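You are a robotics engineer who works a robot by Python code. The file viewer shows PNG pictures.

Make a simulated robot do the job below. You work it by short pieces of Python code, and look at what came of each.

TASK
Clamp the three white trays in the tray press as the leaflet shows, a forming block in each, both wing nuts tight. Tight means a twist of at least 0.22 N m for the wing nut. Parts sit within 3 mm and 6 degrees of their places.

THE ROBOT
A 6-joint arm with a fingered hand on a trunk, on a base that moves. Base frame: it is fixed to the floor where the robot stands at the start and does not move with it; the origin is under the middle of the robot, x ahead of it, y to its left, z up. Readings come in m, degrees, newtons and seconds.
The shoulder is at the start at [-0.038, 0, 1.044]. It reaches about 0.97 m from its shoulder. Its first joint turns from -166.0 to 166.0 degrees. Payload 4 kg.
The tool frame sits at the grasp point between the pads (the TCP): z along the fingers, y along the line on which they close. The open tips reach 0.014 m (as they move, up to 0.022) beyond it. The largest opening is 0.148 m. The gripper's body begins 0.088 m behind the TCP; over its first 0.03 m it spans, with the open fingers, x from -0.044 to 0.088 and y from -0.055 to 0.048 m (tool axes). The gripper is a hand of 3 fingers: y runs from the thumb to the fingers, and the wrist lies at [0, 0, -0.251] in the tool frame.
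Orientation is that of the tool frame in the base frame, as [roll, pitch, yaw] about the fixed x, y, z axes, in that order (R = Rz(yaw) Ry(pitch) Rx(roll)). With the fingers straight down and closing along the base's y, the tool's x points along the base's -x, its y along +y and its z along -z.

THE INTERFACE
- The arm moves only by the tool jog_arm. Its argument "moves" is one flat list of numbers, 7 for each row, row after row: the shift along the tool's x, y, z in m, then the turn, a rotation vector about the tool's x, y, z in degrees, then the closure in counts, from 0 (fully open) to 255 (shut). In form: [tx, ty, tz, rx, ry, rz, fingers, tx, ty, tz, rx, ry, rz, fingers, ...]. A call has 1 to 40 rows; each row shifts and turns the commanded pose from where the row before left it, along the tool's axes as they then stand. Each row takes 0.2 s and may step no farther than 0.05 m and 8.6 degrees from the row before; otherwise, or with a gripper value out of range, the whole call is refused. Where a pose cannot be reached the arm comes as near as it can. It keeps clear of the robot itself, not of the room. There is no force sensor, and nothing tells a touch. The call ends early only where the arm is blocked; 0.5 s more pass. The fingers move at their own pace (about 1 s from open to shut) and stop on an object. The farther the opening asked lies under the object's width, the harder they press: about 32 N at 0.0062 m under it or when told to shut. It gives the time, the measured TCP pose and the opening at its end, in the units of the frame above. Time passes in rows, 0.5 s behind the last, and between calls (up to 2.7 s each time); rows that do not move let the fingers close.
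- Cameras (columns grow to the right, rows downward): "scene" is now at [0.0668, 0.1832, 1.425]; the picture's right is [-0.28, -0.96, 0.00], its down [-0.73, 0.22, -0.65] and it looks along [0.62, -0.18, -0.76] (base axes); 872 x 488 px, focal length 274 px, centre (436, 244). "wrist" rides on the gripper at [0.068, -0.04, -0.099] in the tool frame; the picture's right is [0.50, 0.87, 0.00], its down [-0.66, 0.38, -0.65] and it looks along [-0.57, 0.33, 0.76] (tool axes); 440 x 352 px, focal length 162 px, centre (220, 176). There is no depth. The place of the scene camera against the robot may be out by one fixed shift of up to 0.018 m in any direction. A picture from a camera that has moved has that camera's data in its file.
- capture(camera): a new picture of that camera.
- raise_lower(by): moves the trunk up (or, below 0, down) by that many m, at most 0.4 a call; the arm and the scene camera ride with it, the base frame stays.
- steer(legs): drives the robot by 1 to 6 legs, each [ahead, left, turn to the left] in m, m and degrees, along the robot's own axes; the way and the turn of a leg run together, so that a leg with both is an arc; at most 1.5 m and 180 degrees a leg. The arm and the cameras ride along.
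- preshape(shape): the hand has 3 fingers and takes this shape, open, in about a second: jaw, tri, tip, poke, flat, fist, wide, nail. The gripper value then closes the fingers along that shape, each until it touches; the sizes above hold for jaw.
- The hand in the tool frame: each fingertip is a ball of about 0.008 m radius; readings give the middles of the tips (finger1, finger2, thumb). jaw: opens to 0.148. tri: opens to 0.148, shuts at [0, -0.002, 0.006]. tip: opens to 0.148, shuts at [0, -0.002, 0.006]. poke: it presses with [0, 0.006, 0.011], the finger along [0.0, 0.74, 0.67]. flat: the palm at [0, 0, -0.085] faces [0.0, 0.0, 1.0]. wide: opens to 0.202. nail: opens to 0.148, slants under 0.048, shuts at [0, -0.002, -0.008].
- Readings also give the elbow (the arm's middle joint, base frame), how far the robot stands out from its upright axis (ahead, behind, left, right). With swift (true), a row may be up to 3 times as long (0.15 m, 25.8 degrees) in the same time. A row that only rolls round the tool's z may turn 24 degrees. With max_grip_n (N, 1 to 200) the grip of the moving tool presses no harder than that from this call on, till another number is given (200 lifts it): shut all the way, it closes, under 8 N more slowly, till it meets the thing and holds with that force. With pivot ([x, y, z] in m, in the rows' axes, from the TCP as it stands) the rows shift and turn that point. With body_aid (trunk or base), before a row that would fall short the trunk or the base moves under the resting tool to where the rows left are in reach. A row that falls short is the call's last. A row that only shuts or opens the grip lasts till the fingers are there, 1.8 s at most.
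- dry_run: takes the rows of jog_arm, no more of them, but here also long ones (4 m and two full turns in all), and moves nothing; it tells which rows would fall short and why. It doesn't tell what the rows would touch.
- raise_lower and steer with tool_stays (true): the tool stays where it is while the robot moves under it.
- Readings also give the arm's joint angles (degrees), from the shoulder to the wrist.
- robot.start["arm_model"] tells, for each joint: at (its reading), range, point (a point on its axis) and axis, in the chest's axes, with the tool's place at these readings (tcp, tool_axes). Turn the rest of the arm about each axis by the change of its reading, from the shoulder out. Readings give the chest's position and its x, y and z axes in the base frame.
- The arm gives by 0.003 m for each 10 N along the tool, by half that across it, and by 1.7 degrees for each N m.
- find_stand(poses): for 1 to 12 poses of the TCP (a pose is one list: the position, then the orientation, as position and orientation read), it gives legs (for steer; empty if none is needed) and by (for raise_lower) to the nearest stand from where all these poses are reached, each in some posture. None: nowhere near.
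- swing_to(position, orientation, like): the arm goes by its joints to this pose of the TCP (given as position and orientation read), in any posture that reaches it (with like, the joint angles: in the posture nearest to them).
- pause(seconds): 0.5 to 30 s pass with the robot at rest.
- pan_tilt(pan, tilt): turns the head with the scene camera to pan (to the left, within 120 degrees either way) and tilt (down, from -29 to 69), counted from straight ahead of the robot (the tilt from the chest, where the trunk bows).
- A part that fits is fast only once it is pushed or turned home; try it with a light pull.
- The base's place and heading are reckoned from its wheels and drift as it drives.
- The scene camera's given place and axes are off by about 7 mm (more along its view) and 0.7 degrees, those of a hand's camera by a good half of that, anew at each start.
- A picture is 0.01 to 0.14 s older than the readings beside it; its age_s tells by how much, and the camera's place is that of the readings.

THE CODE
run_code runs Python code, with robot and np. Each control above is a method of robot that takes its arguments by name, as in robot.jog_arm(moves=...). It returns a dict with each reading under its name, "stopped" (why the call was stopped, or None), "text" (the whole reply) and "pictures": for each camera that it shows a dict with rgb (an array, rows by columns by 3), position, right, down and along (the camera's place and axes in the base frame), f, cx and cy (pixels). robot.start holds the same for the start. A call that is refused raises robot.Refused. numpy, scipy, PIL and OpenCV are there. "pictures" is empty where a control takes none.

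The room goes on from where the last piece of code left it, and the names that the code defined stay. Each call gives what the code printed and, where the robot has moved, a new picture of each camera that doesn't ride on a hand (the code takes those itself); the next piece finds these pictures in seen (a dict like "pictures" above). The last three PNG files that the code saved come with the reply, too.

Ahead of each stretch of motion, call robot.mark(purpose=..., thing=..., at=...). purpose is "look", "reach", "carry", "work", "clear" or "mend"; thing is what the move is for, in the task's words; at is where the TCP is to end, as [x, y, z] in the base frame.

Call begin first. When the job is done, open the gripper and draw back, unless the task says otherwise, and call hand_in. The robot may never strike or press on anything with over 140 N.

Request:
begin()

```text
The code runs in /workdir/runs/start0.
clock: 0.0
position: [0.3173, -0.2468, 1.0327]
orientation: [-180.0, 0.1, 179.9]
opening: 0.1478
shape: jaw
fingertips: [[0.071, 0.0406, 0.0062], [-0.0712, 0.0414, 0.0054], [-0.001, -0.0819, 0.0065]]
joint angles: [39.0, 2.3, 0.0, 106.2, 7.3, 63.6, -131.8]
elbow: [0.0713, -0.0341, 1.4037]
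trunk travel left (down, up): [-0.195, 0.121]
robot x, y, heading: [0.0003, 0.0016, -0.3]
stands out: [0.4, 0.31, 0.352, 0.338]
chest position: [-0.0677, 0.0002, 1.0492]
chest axes: [[0.9836, 0.0, -0.1805], [0.0, 1.0, 0.0], [0.1805, 0.0, 0.9836]]
head pan, tilt: [-16.5, 49.7]
at 0 s; pictures: scene
```

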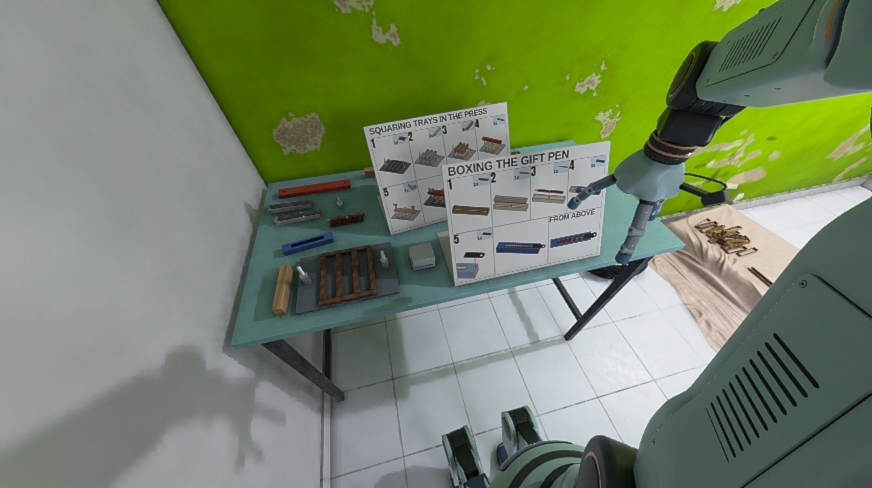

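```python
from PIL import Image
import cv2
print(robot.start.keys())
print(robot.start['arm_model'])
r=robot.capture(camera='scene')
print(r['text'])
p=r['pictures']['scene']
print({k:v for k,v in p.items() if k!='rgb'})
def crop(p,x0,y0,x1,y1,s,name):
    im=Image.fromarray(p['rgb'][y0:y1,x0:x1]).resize(((x1-x0)*s,(y1-y0)*s),Image.LANCZOS); im.save(name)
crop(p,350,90,630,300,5,'a.png')
crop(p,230,150,470,340,6,'b.png')
r=robot.capture(camera='wrist')
Image.fromarray(r['pictures']['wrist']['rgb']).resize((1320,1056),Image.LANCZOS).save('c.png')
```

```text
dict_keys(['stopped', 'text', 'clock', 'position', 'orientation', 'opening', 'shape', 'fingertips', 'joint angles', 'elbow', 'trunk travel left (down, up)', 'robot x, y, heading', 'stands out', 'chest position', 'chest axes', 'head pan, tilt', 'pictures', 'arm_model'])
{'at': [38.97, 2.33, 0.0, 106.17, 7.28, 63.56, -131.77], 'range': [[-164.0, 164.0], [-84.0, 118.0], [0.0, 0.0], [2.0, 147.0], [-164.0, 164.0], [-115.0, 115.0], [-172.0, 172.0]], 'point': [[0.03, 0.0, -0.1675], [0.03, 0.0, 0.0], [0.0336, -0.0029, 0.1122], [0.0714, -0.0335, 0.3725], [0.1623, -0.107, 0.3735], [0.3356, -0.2472, 0.2989], [0.3482, -0.2472, 0.2301]], 'axis': [[0.0, 0.0, -1.0], [0.6289, 0.7775, 0.0], [0.0, 0.0, 0.0], [0.6289, 0.7775, 0.0], [0.7373, -0.5964, -0.3174], [0.6551, 0.7459, 0.1201], [0.1805, -0.0001, -0.9836]], 'slides': [False, False, False, False, False, False, False], 'tcp': [0.3808, -0.2472, 0.0523], 'tool_axes': [[-0.9836, -0.0002, -0.1805], [-0.0002, 1.0, -0.0002], [0.1805, -0.0001, -0.9836]]}
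taken
{'position': array([0.0668, 0.1832, 1.425 ]), 'right': array([-0.2843, -0.9587,  0.    ]), 'down': array([-0.7314,  0.2169, -0.6466]), 'along': array([ 0.6199, -0.1838, -0.7628]), 'f': 274.3, 'cx': 436.0, 'cy': 244.0, 'age_s': 0.036}
at 0 s; pictures: a.png, b.png, c.png
```

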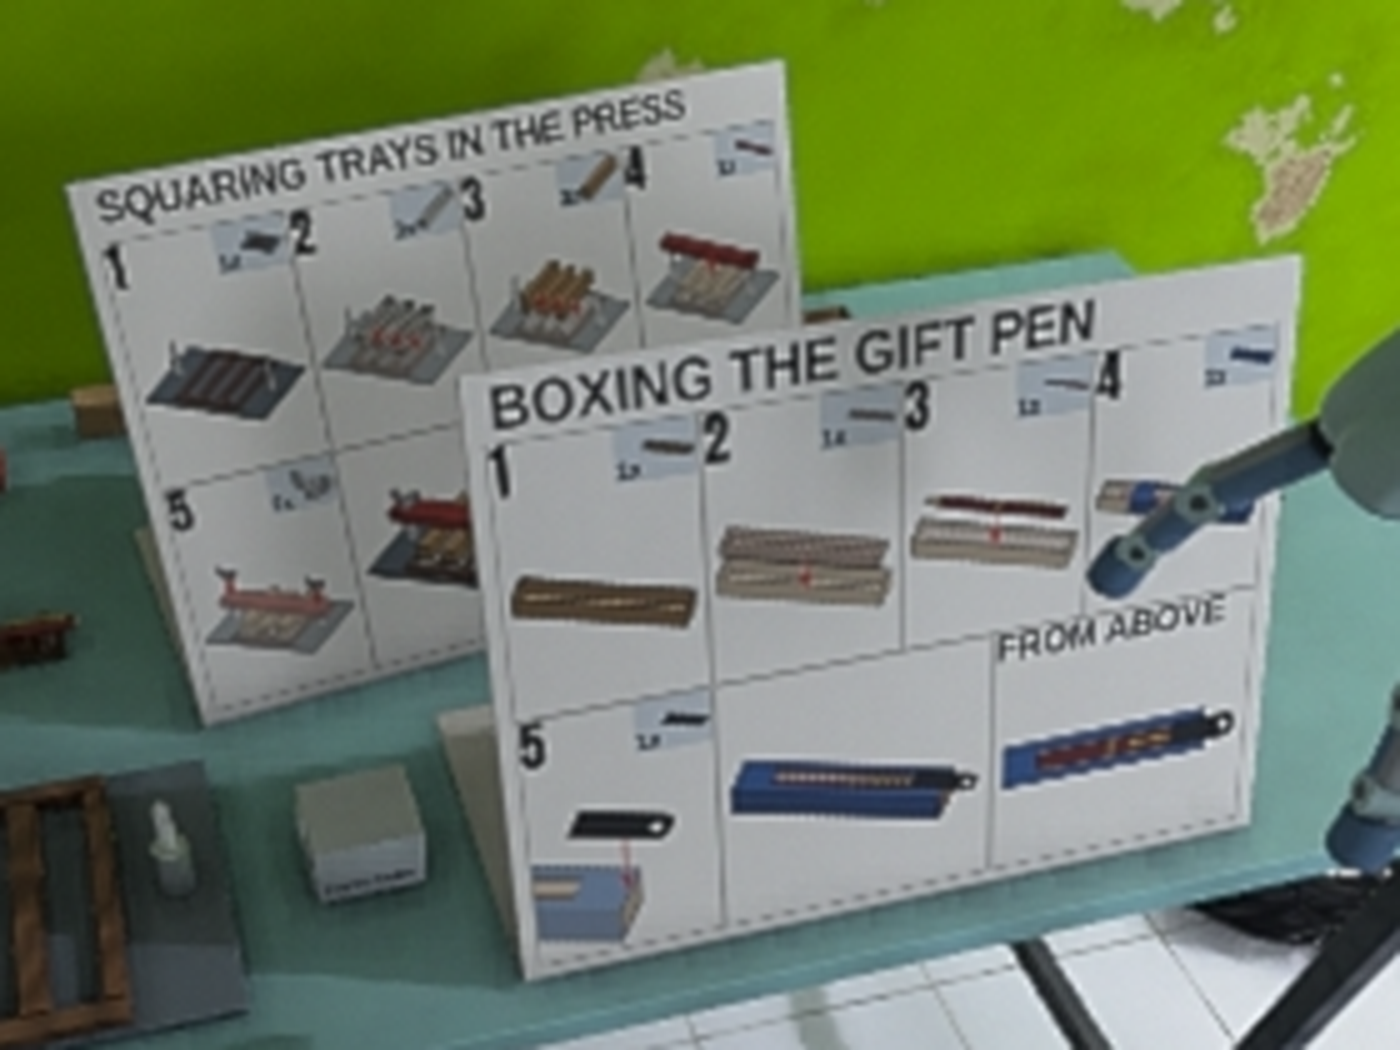

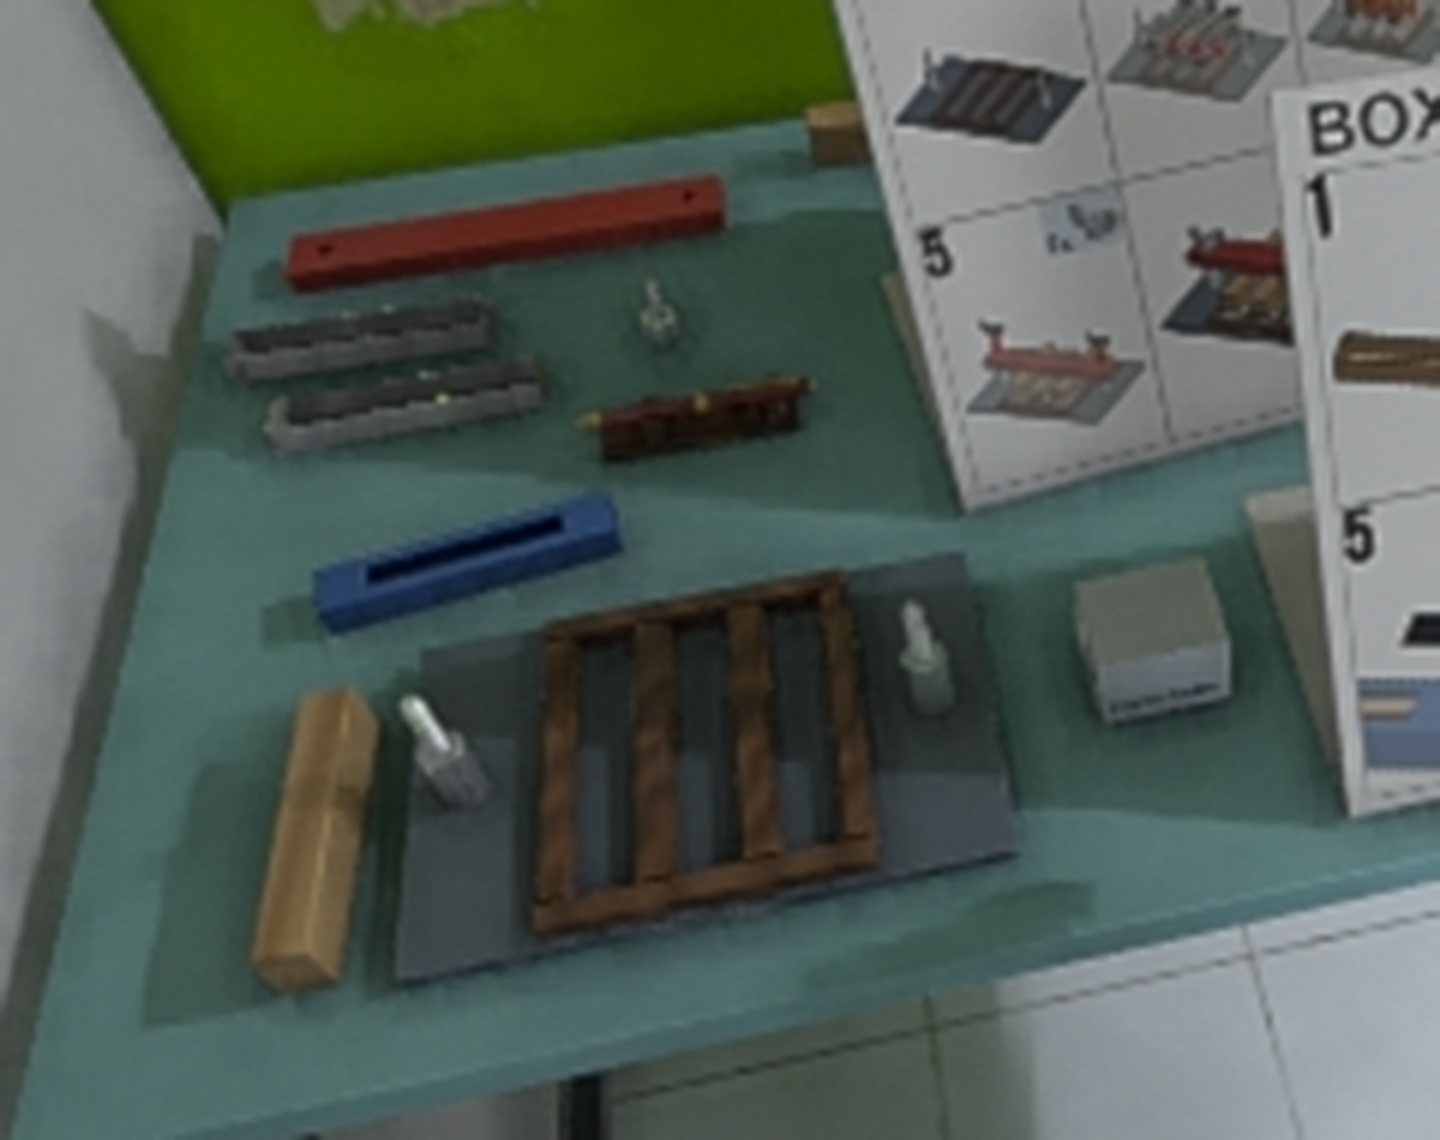

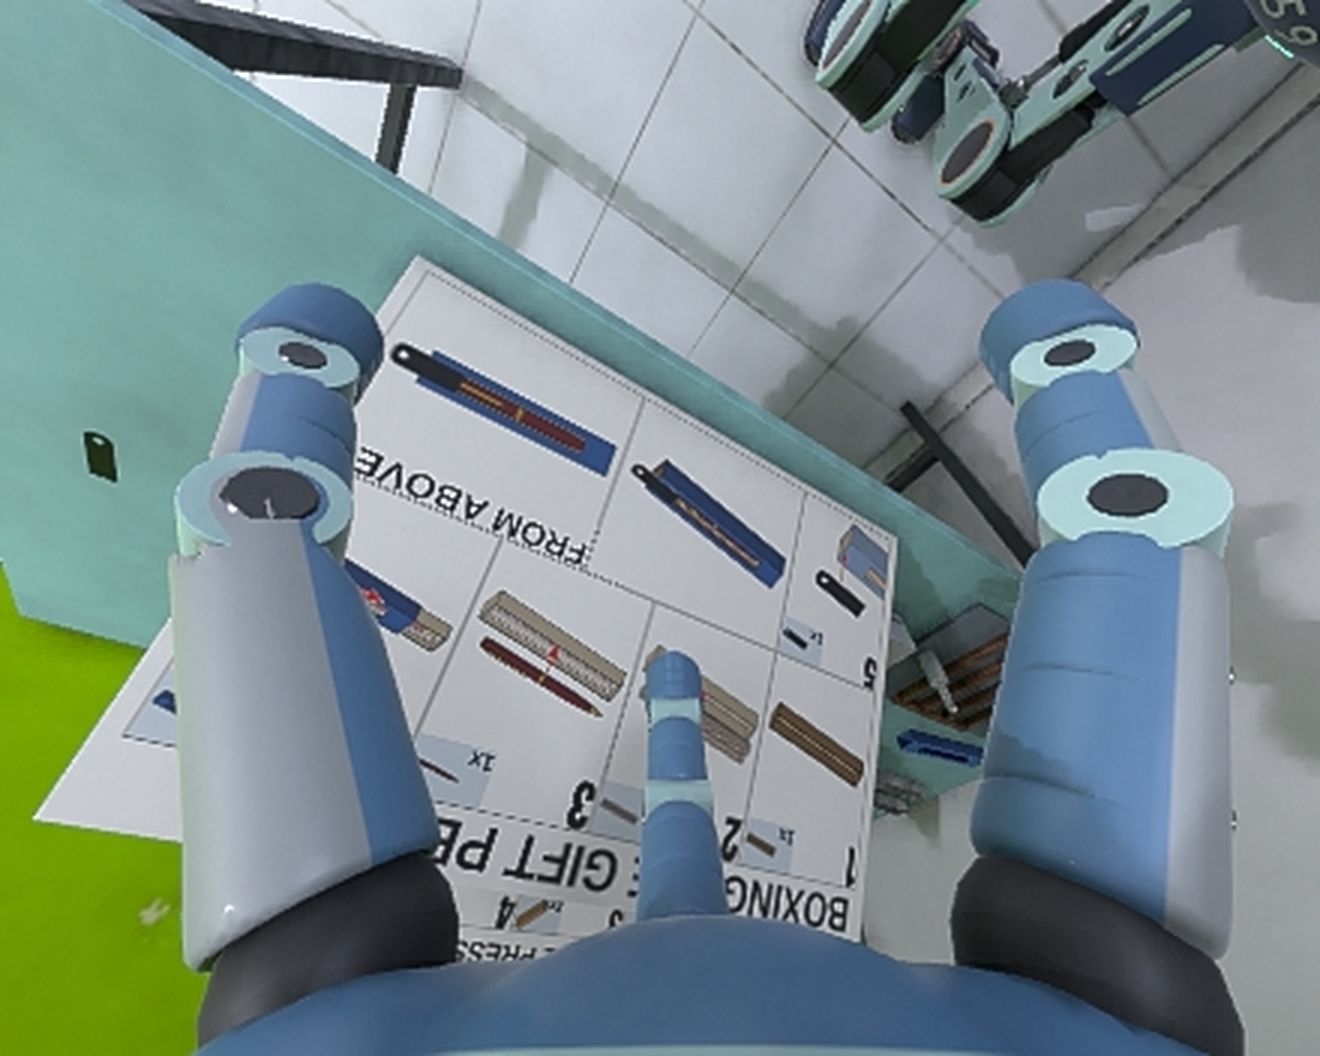

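```python
from scipy.spatial.transform import Rotation as Rot
def avg(cam,n=6):
    ps=[robot.capture(camera=cam)['pictures'][cam] for _ in range(n)]
    p=dict(ps[-1]); p['rgb']=np.mean([q['rgb'].astype(float) for q in ps],0).round().astype(np.uint8); return p
S0=avg('scene'); W0=avg('wrist')
def ray(p,u,v):
    d=np.array(p['along'])+np.array(p['right'])*(u-p['cx'])/p['f']+np.array(p['down'])*(v-p['cy'])/p['f']
    return np.array(p['position']),d/np.linalg.norm(d)
def onz(p,u,v,z):
    o,d=ray(p,u,v); return o+d*(z-o[2])/d[2]
def proj(p,X):
    X=np.asarray(X,float)-p['position']; z=X@p['along']
    return np.stack([p['cx']+p['f']*(X@p['right'])/z,p['cy']+p['f']*(X@p['down'])/z],-1)
def tri(obs):
    A=np.zeros((3,3));b=np.zeros(3)
    for p,u,v in obs:
        o,d=ray(p,u,v);M=np.eye(3)-np.outer(d,d);A+=M;b+=M@o
    X=np.linalg.solve(A,b)
    return X,[np.round(proj(p,X)-[u,v],1) for p,u,v in obs]
np.set_printoptions(precision=4,suppress=True)
print(tri([(S0,350+1250/5,90+825/5),(W0,418/3,256/3)]))
print(tri([(S0,350+527/5,90+980/5),(W0,897/3,535/3)]))
print(tri([(S0,350+1300/5,90+255/5),(W0,35/3,818/3)]))
crop(S0,360,95,520,240,9,'a.png')
crop(S0,480,120,720,310,5,'b.png')
print({k:v for k,v in W0.items() if k!='rgb'})
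```

```text
(array([ 0.3679, -0.364 ,  0.8475]), [array([1.4, 2. ]), array([-0.5,  4.3])])
(array([0.396 , 0.031 , 0.8229]), [array([1.4, 3.8]), array([-1.8,  3.6])])
(array([ 0.5406, -0.3919,  1.0718]), [array([-3.1,  3.4]), array([-12.6,   7.5])])
{'position': array([ 0.2478, -0.285 ,  1.131 ]), 'right': array([-0.4999,  0.866 , -0.0005]), 'down': array([0.6552, 0.3786, 0.6538]), 'along': array([ 0.5665,  0.3265, -0.7567]), 'f': 162.5, 'cx': 220.0, 'cy': 176.0, 'age_s': 0.041}
at 0 s; pictures: a.png, b.png
```

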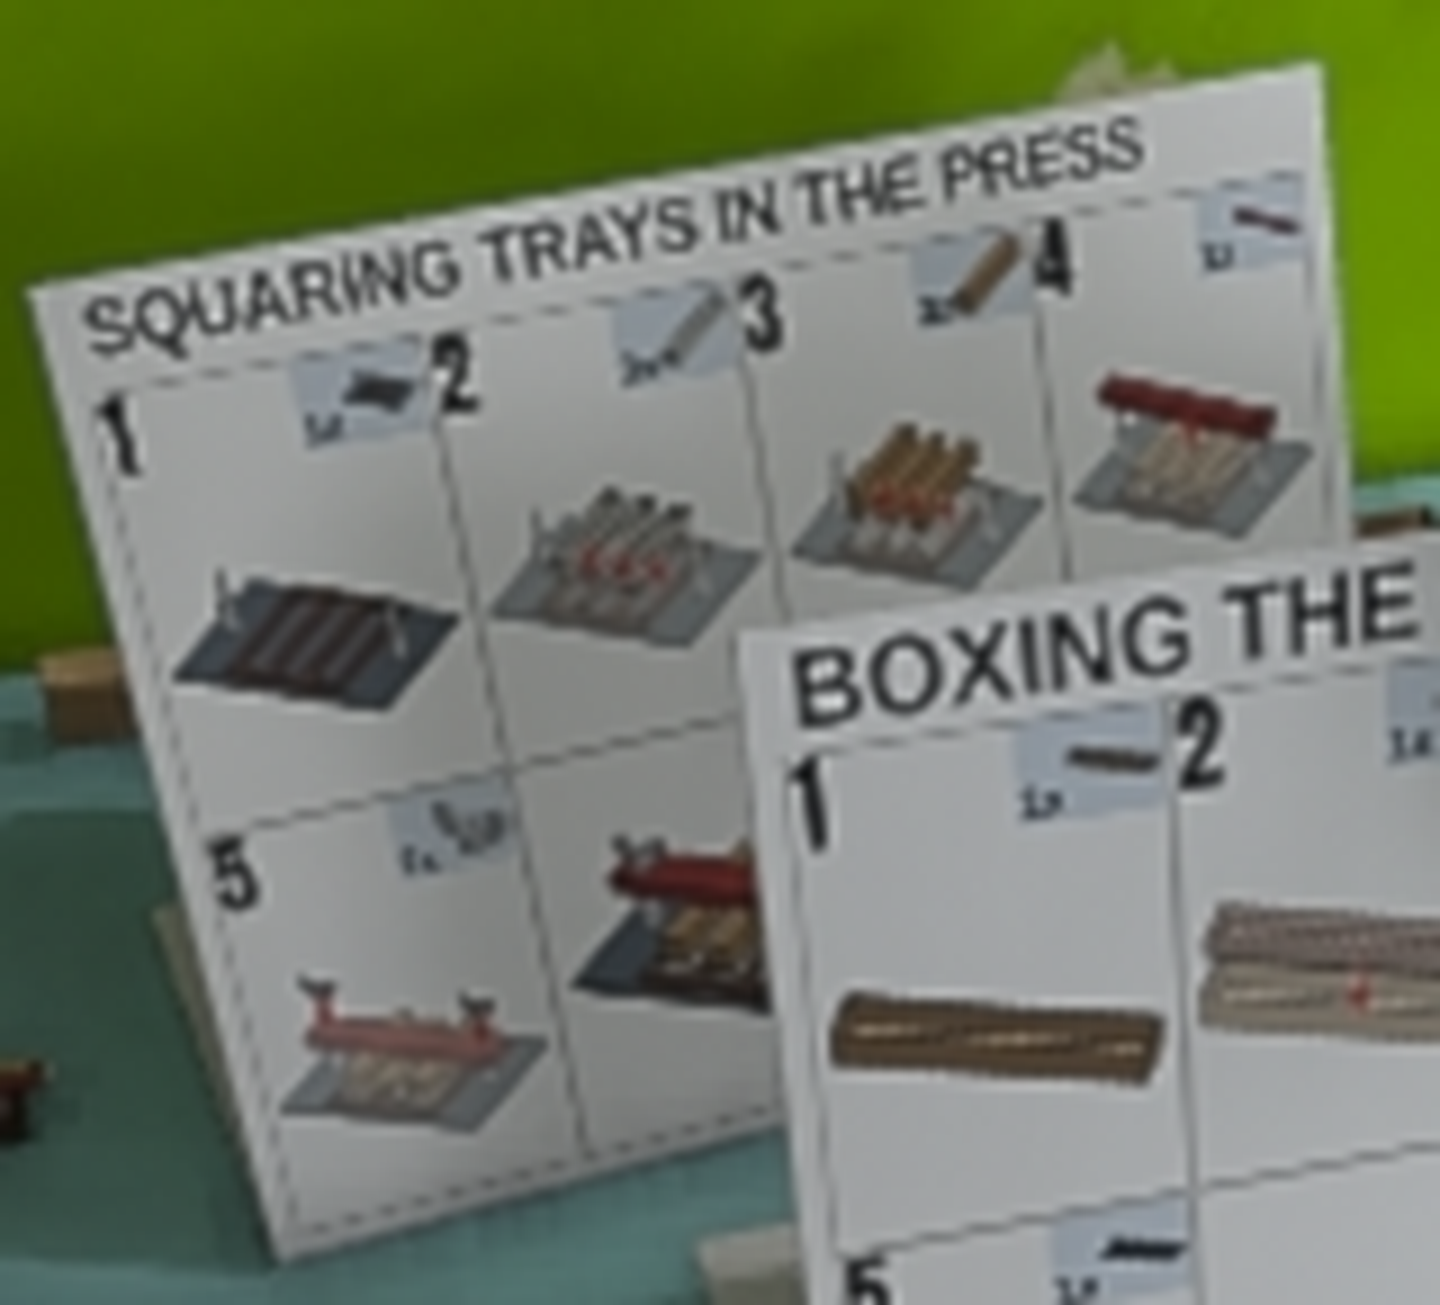

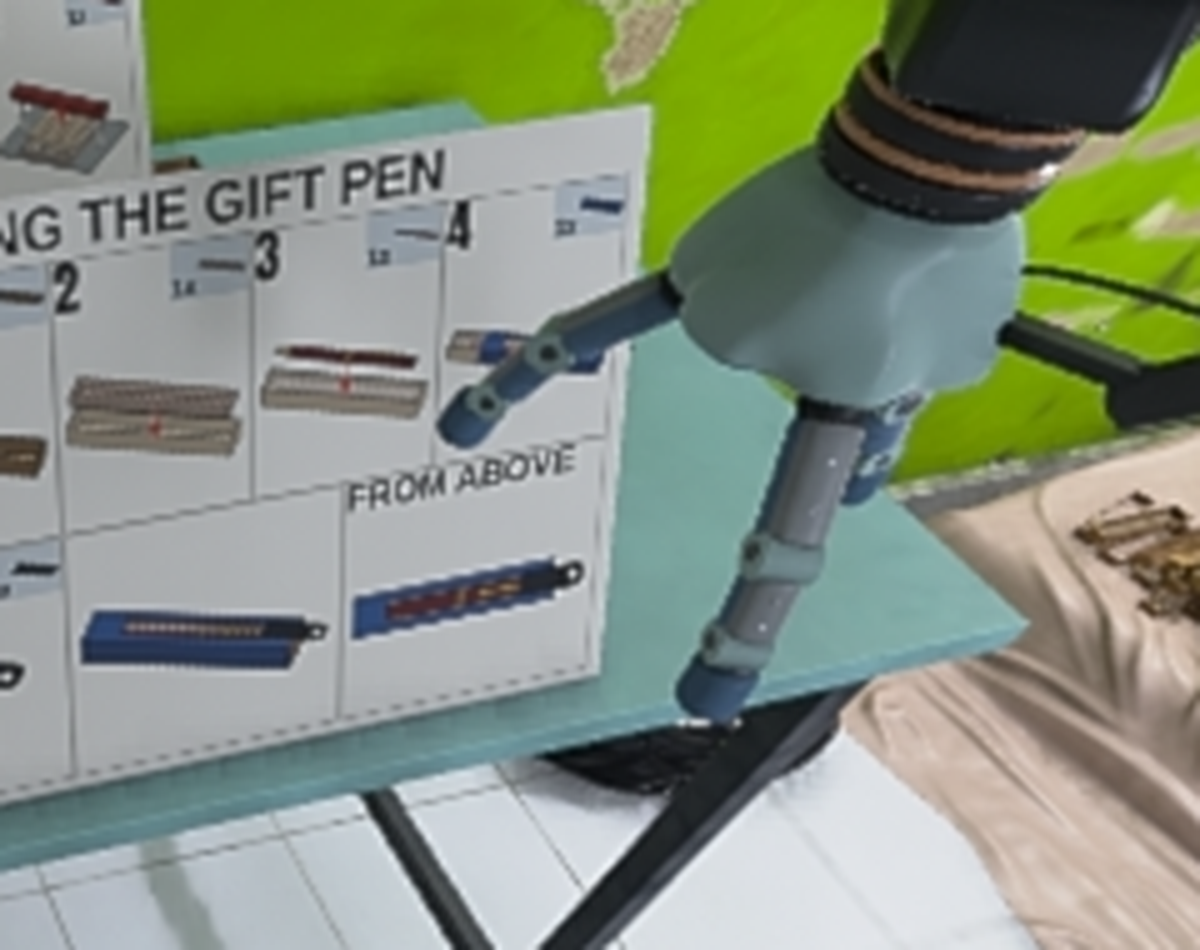

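```python
zt=0.825
def B(u,v): return 230+u/6,150+v/6
pts={'tab FL':(232,346),'tab BL':(268,183),'tab BR':(573,140),'tab FR':(686,245),
'plateFL':B(395,980),'plateFR':B(1018,853),'plateBR':B(962,552),'plateBL':B(422,650),
'studL':B(465,790),'studR':B(932,700),'block n':B(300,990),'block f':B(345,720),
'barL':B(295,290),'barR':B(727,225),'tray1L':B(235,382),'tray1R':B(493,338),'tray2L':B(280,452),'tray2R':B(545,405),'nut':B(660,335),'blk2':B(815,165),'leaf1 BL':B(968,512),'leaf2 BL':B(1350,815),'leaf2 BR':(600,255),'box':B(1165,715),'blueL':B(330,632),'blueR':B(622,548),'pen':B(605,462),'penR':B(800,430)}
for k,(u,v) in pts.items(): print(k,onz(S0,u,v,zt))
# wall-floor line
for uv in [(322,480),(324,400),(333,480)]: print(onz(S0,*uv,0))
def topview(p,z,x0,x1,y0,y1,res,name=None):
    xs=np.arange(x1,x0,-res); ys=np.arange(y1,y0,-res)
    X=np.stack(list(np.meshgrid(xs,ys,indexing='ij'))+[np.full((len(xs),len(ys)),z)],-1)
    uv=proj(p,X).astype(np.float32)-0.5
    im=cv2.remap(p['rgb'],uv[...,0],uv[...,1],cv2.INTER_CUBIC)
    if name: Image.fromarray(im).save(name)
    return im
topview(S0,zt,0.2,1.2,-0.9,0.8,0.0012,'a.png')
Image.fromarray(S0['rgb']).resize((1744,976),Image.LANCZOS).save('b.png')
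```

```text
tab FL [0.4013 0.5479 0.825 ]
tab BL [0.9941 0.5274 0.825 ]
tab BR [ 0.9422 -0.6802  0.825 ]
tab FR [ 0.3476 -0.6455  0.825 ]
plateFL [0.4427 0.417  0.825 ]
plateFR [0.4291 0.1704 0.825 ]
plateBR [0.5991 0.1628 0.825 ]
plateBL [0.6108 0.4104 0.825 ]
studL [0.5266 0.3911 0.825 ]
studR [0.5167 0.1914 0.825 ]
block n [0.4488 0.4526 0.825 ]
block f [0.5797 0.4422 0.825 ]
barL [0.8949 0.4838 0.825 ]
barR [0.8849 0.248  0.825 ]
tray1L [0.8251 0.5089 0.825 ]
tray1R [0.8223 0.3784 0.825 ]
tray2L [0.7636 0.4823 0.825 ]
tray2R [0.7607 0.3526 0.825 ]
nut [0.7991 0.2916 0.825 ]
blk2 [0.9281 0.192  0.825 ]
leaf1 BL [0.6239 0.1553 0.825 ]
leaf2 BL [0.4072 0.032  0.825 ]
leaf2 BR [ 0.3868 -0.386   0.825 ]
box [0.4792 0.0938 0.825 ]
blueL [0.6339 0.4514 0.825 ]
blueR [0.6482 0.3194 0.825 ]
pen [0.7096 0.3246 0.825 ]
penR [0.7045 0.2276 0.825 ]
[0.1843 0.6167 0.    ]
[0.4702 0.6004 0.    ]
[0.172  0.5751 0.    ]
at 0 s; pictures: a.png, b.png
```

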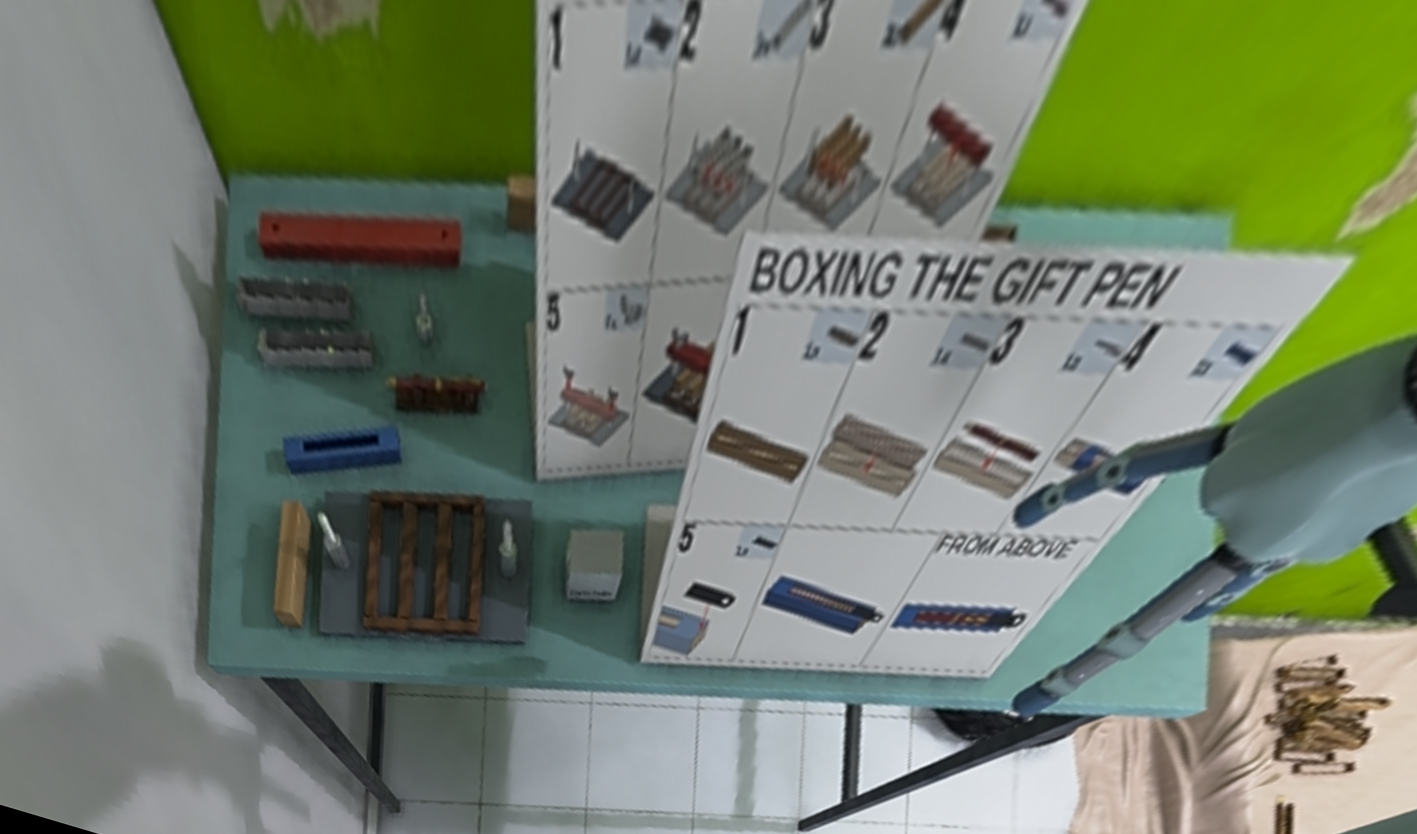

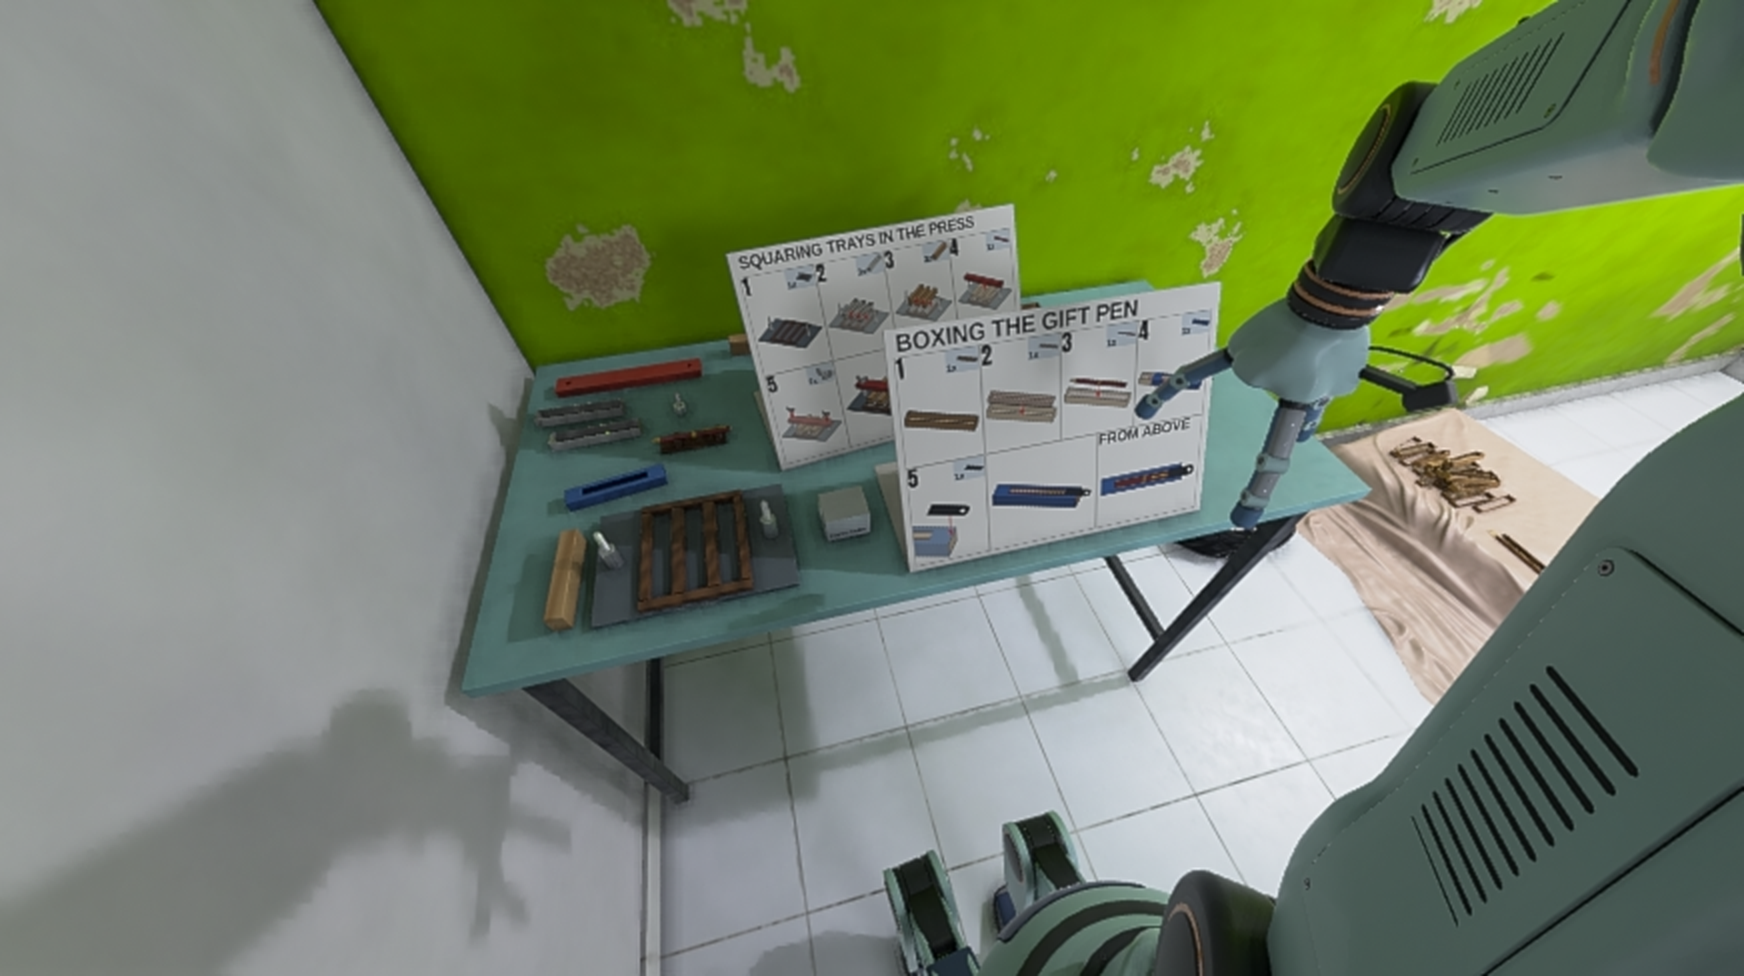

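```python
AM=robot.start['arm_model']
def Rof(o): return Rot.from_euler('xyz',o,degrees=True).as_matrix()
def eul(R): return Rot.from_matrix(R).as_euler('xyz',degrees=True)
def fk_chest(q,pts=False):
    R=np.eye(3);t=np.zeros(3);P=[]
    for i in range(7):
        a=np.array(AM['axis'][i]);p=np.array(AM['point'][i]);P.append(R@p+t)
        if np.linalg.norm(a)<.5: continue
        Ri=Rot.from_rotvec(a/np.linalg.norm(a)*np.radians(q[i]-AM['at'][i])).as_matrix()
        t=R@(p-Ri@p)+t;R=R@Ri
    if pts: return R@np.array(AM['tcp'])+t,R@np.array(AM['tool_axes']).T,np.array(P)
    return R@np.array(AM['tcp'])+t,R@np.array(AM['tool_axes']).T
def fk(q,st,pts=False):
    C=np.array(st['chest axes']).T;c=np.array(st['chest position'])
    o=fk_chest(q,pts)
    return (C@o[0]+c,C@o[1])+((o[2]@C.T+c,) if pts else ())
st=robot.start
o=fk(st['joint angles'],st,True);print(o[0],eul(o[1]));print(o[2])
print(tri([(S0,520,411),(W0,850/3,120/3)]))
print(tri([(S0,456,430),(W0,985/3,218/3)]))
for P in ([[0.905,0.365,0.84,180,0,180]],[[0.905,0.365,0.84,180,0,180],[0.52,0.29,0.85,180,0,180]],[[0.94,0.12,0.84,180,0,90]],[[0.82,0.44,0.84,180,0,90]]):
    try: print(robot.find_stand(poses=P)['text'])
    except Exception as e: print(e)
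crop(S0,400,380,680,488,5,'a.png')
crop(W0,250,0,440,100,7,'b.png')
```

```text
[ 0.3159 -0.2469  1.032 ] [ 179.9729   -0.0179 -179.996 ]
[[-0.0684  0.0002  0.879 ]
 [-0.0382  0.0002  1.0438]
 [-0.0144 -0.0027  1.1535]
 [ 0.0696 -0.0332  1.4028]
 [ 0.1592 -0.1067  1.3873]
 [ 0.3161 -0.247   1.2827]
 [ 0.316  -0.247   1.2128]]
(array([ 0.148 , -0.1058,  0.4479]), [array([-1.9, -2.3]), array([ 1. , -3.1])])
(array([0.1462, 0.0962, 0.4593]), [array([0.8, 1.3]), array([-0.6,  1.2])])
legs: [[0.375, 0.225, 0.0]]
by: -0.1
legs: [[0.375, 0.075, 0.0]]
by: -0.1
legs: [[0.375, 0.075, 0.0]]
by: -0.1
legs: [[0.375, 0.15, 0.0]]
by: -0.1
at 0 s; pictures: scene, a.png, b.png
```

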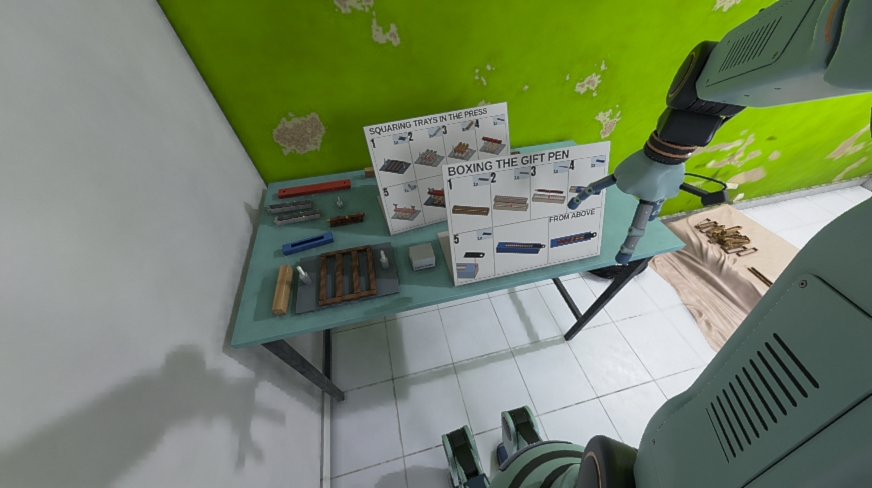

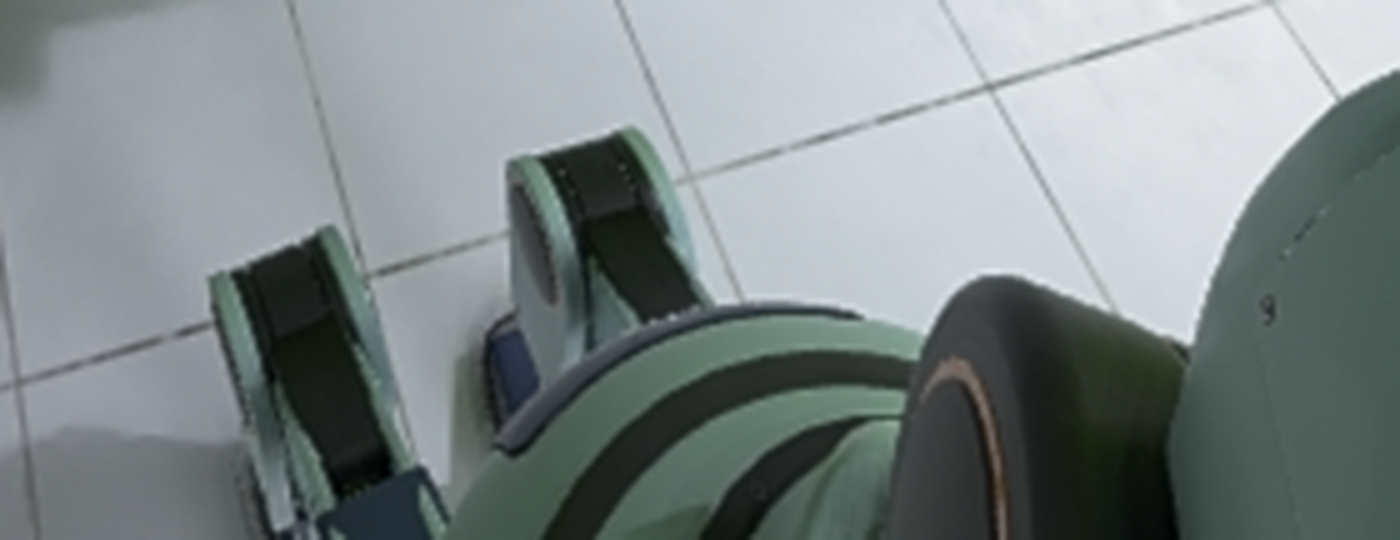

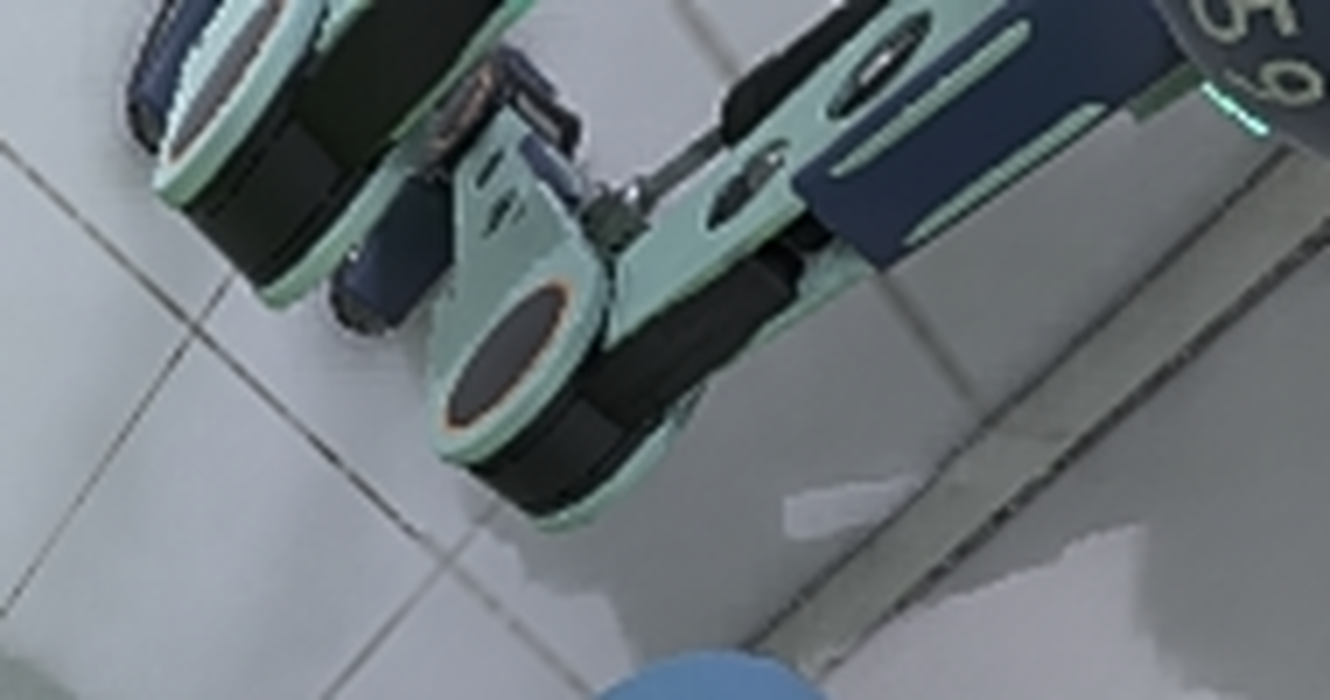

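```python
from scipy.optimize import least_squares
from scipy.spatial.transform import Slerp
RNG=np.array(AM['range'],float)
def Rz(a): return Rot.from_euler('z',a,degrees=True).as_matrix()
def down(yaw,tilt=0,az=0):
    # fingers down; yaw as the readings give it; the fingers lean by tilt toward azimuth az
    R=Rof([180,0,yaw]); ax=np.array([np.sin(np.radians(az)),-np.cos(np.radians(az)),0])
    return Rot.from_rotvec(ax*np.radians(tilt)).as_matrix()@R
def ik(P,R,st,q0):
    idx=[0,1,3,4,5,6]
    def f(x):
        q=np.zeros(7);q[idx]=x;p,r=fk(q,st)
        return np.r_[(p-P)*10,Rot.from_matrix(r@R.T).as_rotvec()]
    s=least_squares(f,np.clip(np.array(q0,float)[idx],RNG[idx,0]+.1,RNG[idx,1]-.1),bounds=(RNG[idx,0],RNG[idx,1]),x_scale=30)
    q=np.zeros(7);q[idx]=s.x;return q,np.linalg.norm(s.fun)
def longrow(P0,R0,P1,R1,g=0):
    return list(R0.T@(np.array(P1)-P0))+list(np.degrees(Rot.from_matrix(R0.T@R1).as_rotvec()))+[g]
P0=np.array(st['position']);R0=Rof(st['orientation'])
T={'studL':[0.525,0.39,0.89],'studR':[0.517,0.19,0.89],'pocket':[0.52,0.29,0.845],'block1':[0.51,0.45,0.845],'tray1':[0.835,0.44,0.84],'bar':[0.905,0.365,0.835],'blk2':[0.94,0.13,0.845]}
for b in [(0.26,0.17,0),(0.2,0.17,0),(0.25,0.15,15)]:
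    print('stand',b)
    for k,P in T.items():
        Pr=Rz(-b[2])@(np.array(P)-[b[0],b[1],0]);Rr=Rz(-b[2])@down(180)
        q,e=ik(Pr,Rr,st,st['joint angles'])
        mid=np.array([0.4,0,1.0])
        r=robot.dry_run(moves=[float(x) for x in longrow(P0,R0,mid,Rr)+longrow(mid,Rr,Pr,Rr)])
        print(k,q.round(0),round(e,3),r['text'][:250].replace('\n',' | '))
```

```text
stand (0.26, 0.17, 0)
studL [-38.   7.   0. 128. -11.  37. -44.] 0.0 every row is in reach | fingertips at the last pose, as now bent (base frame): [[0.192, 0.26, 0.884], [0.334, 0.261, 0.884], [0.264, 0.137, 0.884]]
studR [ -4.  -4.   0. 141.  -1.  32. -85.] 0.0 every row is in reach | fingertips at the last pose, as now bent (base frame): [[0.185, 0.06, 0.884], [0.327, 0.061, 0.884], [0.256, -0.063, 0.884]]
pocket [-23.   7.   0. 139.  -9.  25. -59.] 0.0 every row is in reach | fingertips at the last pose, as now bent (base frame): [[0.188, 0.16, 0.839], [0.33, 0.161, 0.839], [0.259, 0.037, 0.839]]
block1 [-46.  17.   0. 124. -14.  33. -33.] 0.0 every row is in reach | fingertips at the last pose, as now bent (base frame): [[0.177, 0.32, 0.839], [0.319, 0.321, 0.839], [0.248, 0.197, 0.839]]
tray1 [-24.  50.   0.  56.  -5.  65. -64.] 0.0 every row is in reach | fingertips at the last pose, as now bent (base frame): [[0.502, 0.311, 0.833], [0.644, 0.311, 0.833], [0.573, 0.188, 0.833]]
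bar [-16.  61.   0.  33.  -3.  76. -73.] 0.0 every row is in reach | fingertips at the last pose, as now bent (base frame): [[0.572, 0.236, 0.828], [0.714, 0.236, 0.828], [0.644, 0.113, 0.828]]
blk2 [  3.  65.   0.  22.   1.  83. -93.] 0.0 every row is in reach | fingertips at the last pose, as now bent (base frame): [[0.608, 0.001, 0.838], [0.75, 0.001, 0.838], [0.679, -0.122, 0.838]]
stand (0.2, 0.17, 0)
studL [-33.  12.   0. 118.  -9.  41. -51.] 0.0 every row is in reach | fingertips at the last pose, as now bent (base frame): [[0.252, 0.26, 0.884], [0.394, 0.261, 0.884], [0.324, 0.138, 0.884]]
studR [ -3.   3.   0. 131.  -1.  36. -86.] 0.0 every row is in reach | fingertips at the last pose, as now bent (base frame): [[0.245, 0.06, 0.884], [0.387, 0.061, 0.884], [0.316, -0.062, 0.884]]
pocket [-19.  12.   0. 129.  -7.  30. -65.] 0.0 every row is in reach | fingertips at the last pose, as now bent (base frame): [[0.248, 0.16, 0.839], [0.39, 0.161, 0.839], [0.319, 0.038, 0.839]]
block1 [-40.  21.   0. 115. -11.  36. -41.] 0.0 every row is in reach | fingertips at the last pose, as now bent (base frame): [[0.237, 0.32, 0.839], [0.379, 0.321, 0.839], [0.308, 0.197, 0.839]]
tray1 [-22.  71.   0.  12.  -4.  87. -68.] 0.01 every row is in reach | fingertips at the last pose, as now bent (base frame): [[0.562, 0.311, 0.833], [0.704, 0.311, 0.833], [0.633, 0.188, 0.833]]
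bar [-15.  71.   0.  12.  -3.  78. -75.] 0.169 would fall short: row 2 (row 2: the arm is stretched; short by 0.053 m and 0.0 degrees; no clear posture reaches the last pose from here; it does with the base 0.1 m ahead and 0.0 to the left; it does with the tool turned by [21.0, -21.0, 0.0] degree
blk2 [  3.  70.   0.  12.   1.  76. -93.] 0.212 would fall short: row 2 (row 2: the arm is stretched; short by 0.064 m and 0.0 degrees; no clear posture reaches the last pose from here; it does with the base 0.2 m ahead and 0.0 to the left; it does with the tool turned by [0.0, -30.0, 0.0] degrees
stand (0.25, 0.15, 15)
studL [-25.   9.   0. 123.  -7.  39. -45.] 0.0 every row is in reach | fingertips at the last pose, as now bent (base frame): [[0.268, 0.218, 0.884], [0.405, 0.182, 0.884], [0.305, 0.081, 0.884]]
studR [  6.  -3.   0. 139.   2.  33. -83.] 0.0 every row is in reach | fingertips at the last pose, as now bent (base frame): [[0.209, 0.027, 0.884], [0.346, -0.01, 0.884], [0.246, -0.11, 0.884]]
pocket [-11.   8.   0. 135.  -5.  27. -60.] 0.0 every row is in reach | fingertips at the last pose, as now bent (base frame): [[0.238, 0.123, 0.839], [0.375, 0.086, 0.839], [0.275, -0.014, 0.839]]
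block1 [-32.  18.   0. 119. -10.  35. -35.] 0.0 every row is in reach | fingertips at the last pose, as now bent (base frame): [[0.269, 0.28, 0.839], [0.406, 0.243, 0.839], [0.306, 0.143, 0.839]]
tray1 [-11.  54.   0.  46.  -2.  70. -63.] 0.0 every row is in reach | fingertips at the last pose, as now bent (base frame): [[0.581, 0.187, 0.833], [0.718, 0.15, 0.833], [0.618, 0.05, 0.833]]
bar [ -3.  70.   0.  12.  -1.  86. -72.] 0.018 would fall short: row 2 (row 2: the arm is stretched; short by 0.005 m and 0.0 degrees; the last pose is in reach with the trunk moved by 0.05 m; with body_aid the robot looks for a place from which the rows are in reach) | fingertips at the last pose,
blk2 [ 16.  70.   0.  12.   3.  87. -91.] 0.018 would fall short: row 2 (row 2: the arm is stretched; short by 0.003 m and 0.0 degrees; the last pose is in reach with the trunk moved by 0.05 m; with body_aid the robot looks for a place from which the rows are in reach) | fingertips at the last pose,
at 0 s; pictures: scene
```

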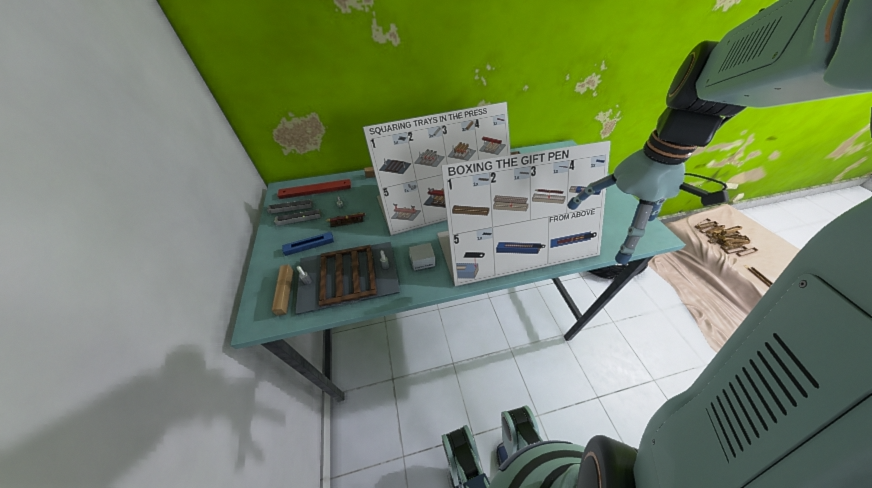

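```python
robot.mark(purpose='reach',thing='white trays',at=[0.317,-0.247,1.15])
st=robot.raise_lower(by=0.12);print(st['text'])
print(fk(st['joint angles'],st,True))
```

```text
clock: 2.0
position: [0.315, -0.2477, 1.1516]
orientation: [-180.0, 0.2, 179.9]
opening: 0.1478
shape: jaw
fingertips: [[0.071, 0.0406, 0.0062], [-0.0712, 0.0414, 0.0054], [-0.001, -0.0819, 0.0065]]
joint angles: [39.0, 4.2, 0.0, 111.4, 2.9, 61.3, -130.3]
elbow: [0.0729, -0.0426, 1.5323]
trunk travel left (down, up): [-0.315, 0.001]
robot x, y, heading: [0.0003, 0.0016, -0.3]
stands out: [0.398, 0.26, 0.352, 0.338]
chest position: [-0.0383, 0.0001, 1.1703]
chest axes: [[0.9977, 0.0, -0.0681], [0.0, 1.0, 0.0], [0.0681, 0.0, 0.9977]]
head pan, tilt: [-16.5, 49.7]
(array([ 0.3146, -0.2475,  1.1517]), array([[-1.    ,  0.0003,  0.0022],
       [ 0.0004,  1.    ,  0.0001],
       [-0.0022,  0.0001, -1.    ]]), array([[-0.0198,  0.0001,  1.0011],
       [-0.0084,  0.0001,  1.1683],
       [ 0.0057, -0.0051,  1.2796],
       [ 0.0676, -0.0411,  1.5345],
       [ 0.1567, -0.1141,  1.5149],
       [ 0.3141, -0.2475,  1.4024],
       [ 0.3143, -0.2475,  1.3324]]))
at 2 s; pictures: scene
```

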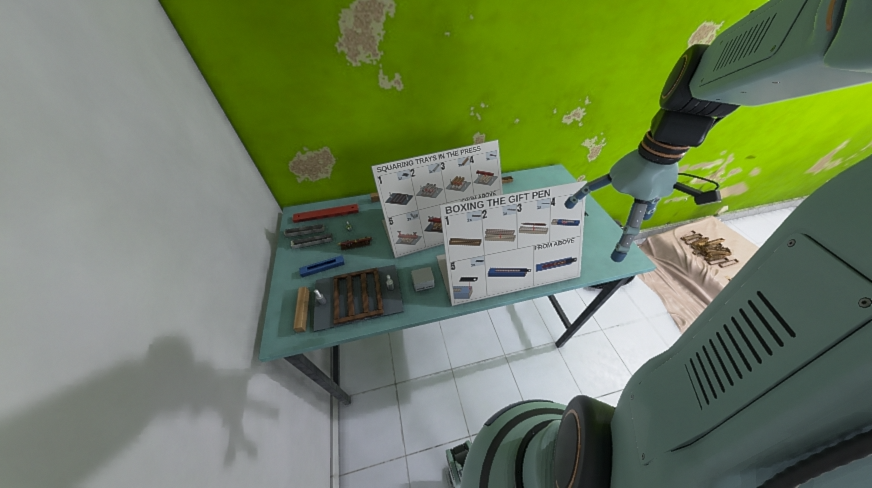

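```python
S1=avg('scene');W1=avg('wrist')
print({k:v for k,v in S1.items() if k!='rgb'})
def refine(pa,ua,va,pb,ub,vb): return tri([(pa,ua,va),(pb,ub,vb)])
for n,a,b in [('L1 TL',(363.3,126.8),(372.3,166.5)),('L1 TR',(506.7,102.3),(498.5,140.3)),('L2 TL',(442.3,165.3),(441.5,205.5)),('tabFL',(231.5,346),(258,360)),('L1BL',(391.3,235.3),(395.5,258.5)),('L2BL',(455.3,286),(451.5,306))]:
    print(n,refine(S0,*a,S1,*b))
for z in (0.85,0.9,0.95,1.0): print(onz(S1,530,401,z),onz(S1,500,410,z),onz(S1,470,445,z))
crop(S1,250,130,490,370,5,'a.png')
crop(S1,420,360,680,488,5,'b.png')
Image.fromarray(W1['rgb']).resize((1320,1056),Image.LANCZOS).save('c.png')
```

```text
{'position': array([0.0561, 0.1832, 1.5484]), 'right': array([-0.2843, -0.9587, -0.0005]), 'down': array([-0.7303,  0.2169, -0.6477]), 'along': array([ 0.6211, -0.1838, -0.7619]), 'f': 274.3, 'cx': 436.0, 'cy': 244.0, 'age_s': 0.026}
L1 TL (array([0.7725, 0.1664, 1.0843]), [array([ 0.5, -0.1]), array([-0.4,  0.1])])
L1 TR (array([ 0.8118, -0.2554,  1.0792]), [array([0.3, 0. ]), array([-0.3, -0. ])])
L2 TL (array([0.556 , 0.0223, 1.0816]), [array([ 0.7, -0. ]), array([-0.6,  0. ])])
tabFL (array([0.4212, 0.5715, 0.7888]), [array([-0.3,  0.3]), array([ 0.3, -0.3])])
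L1BL (array([0.6209, 0.1554, 0.8284]), [array([ 0., -0.]), array([-0.,  0.])])
L2BL (array([0.4027, 0.0337, 0.8322]), [array([-0.2, -0.1]), array([0.2, 0. ])])
[ 0.1213 -0.0561  0.85  ] [0.1244 0.016  0.85  ] [0.0847 0.102  0.85  ]
[ 0.1166 -0.039   0.9   ] [0.1195 0.028  0.9   ] [0.0827 0.1079 0.9   ]
[ 0.1119 -0.0219  0.95  ] [0.1146 0.04   0.95  ] [0.0806 0.1137 0.95  ]
[ 0.1073 -0.0047  1.    ] [0.1097 0.0519 1.    ] [0.0786 0.1195 1.    ]
at 2 s; pictures: a.png, b.png, c.png
```

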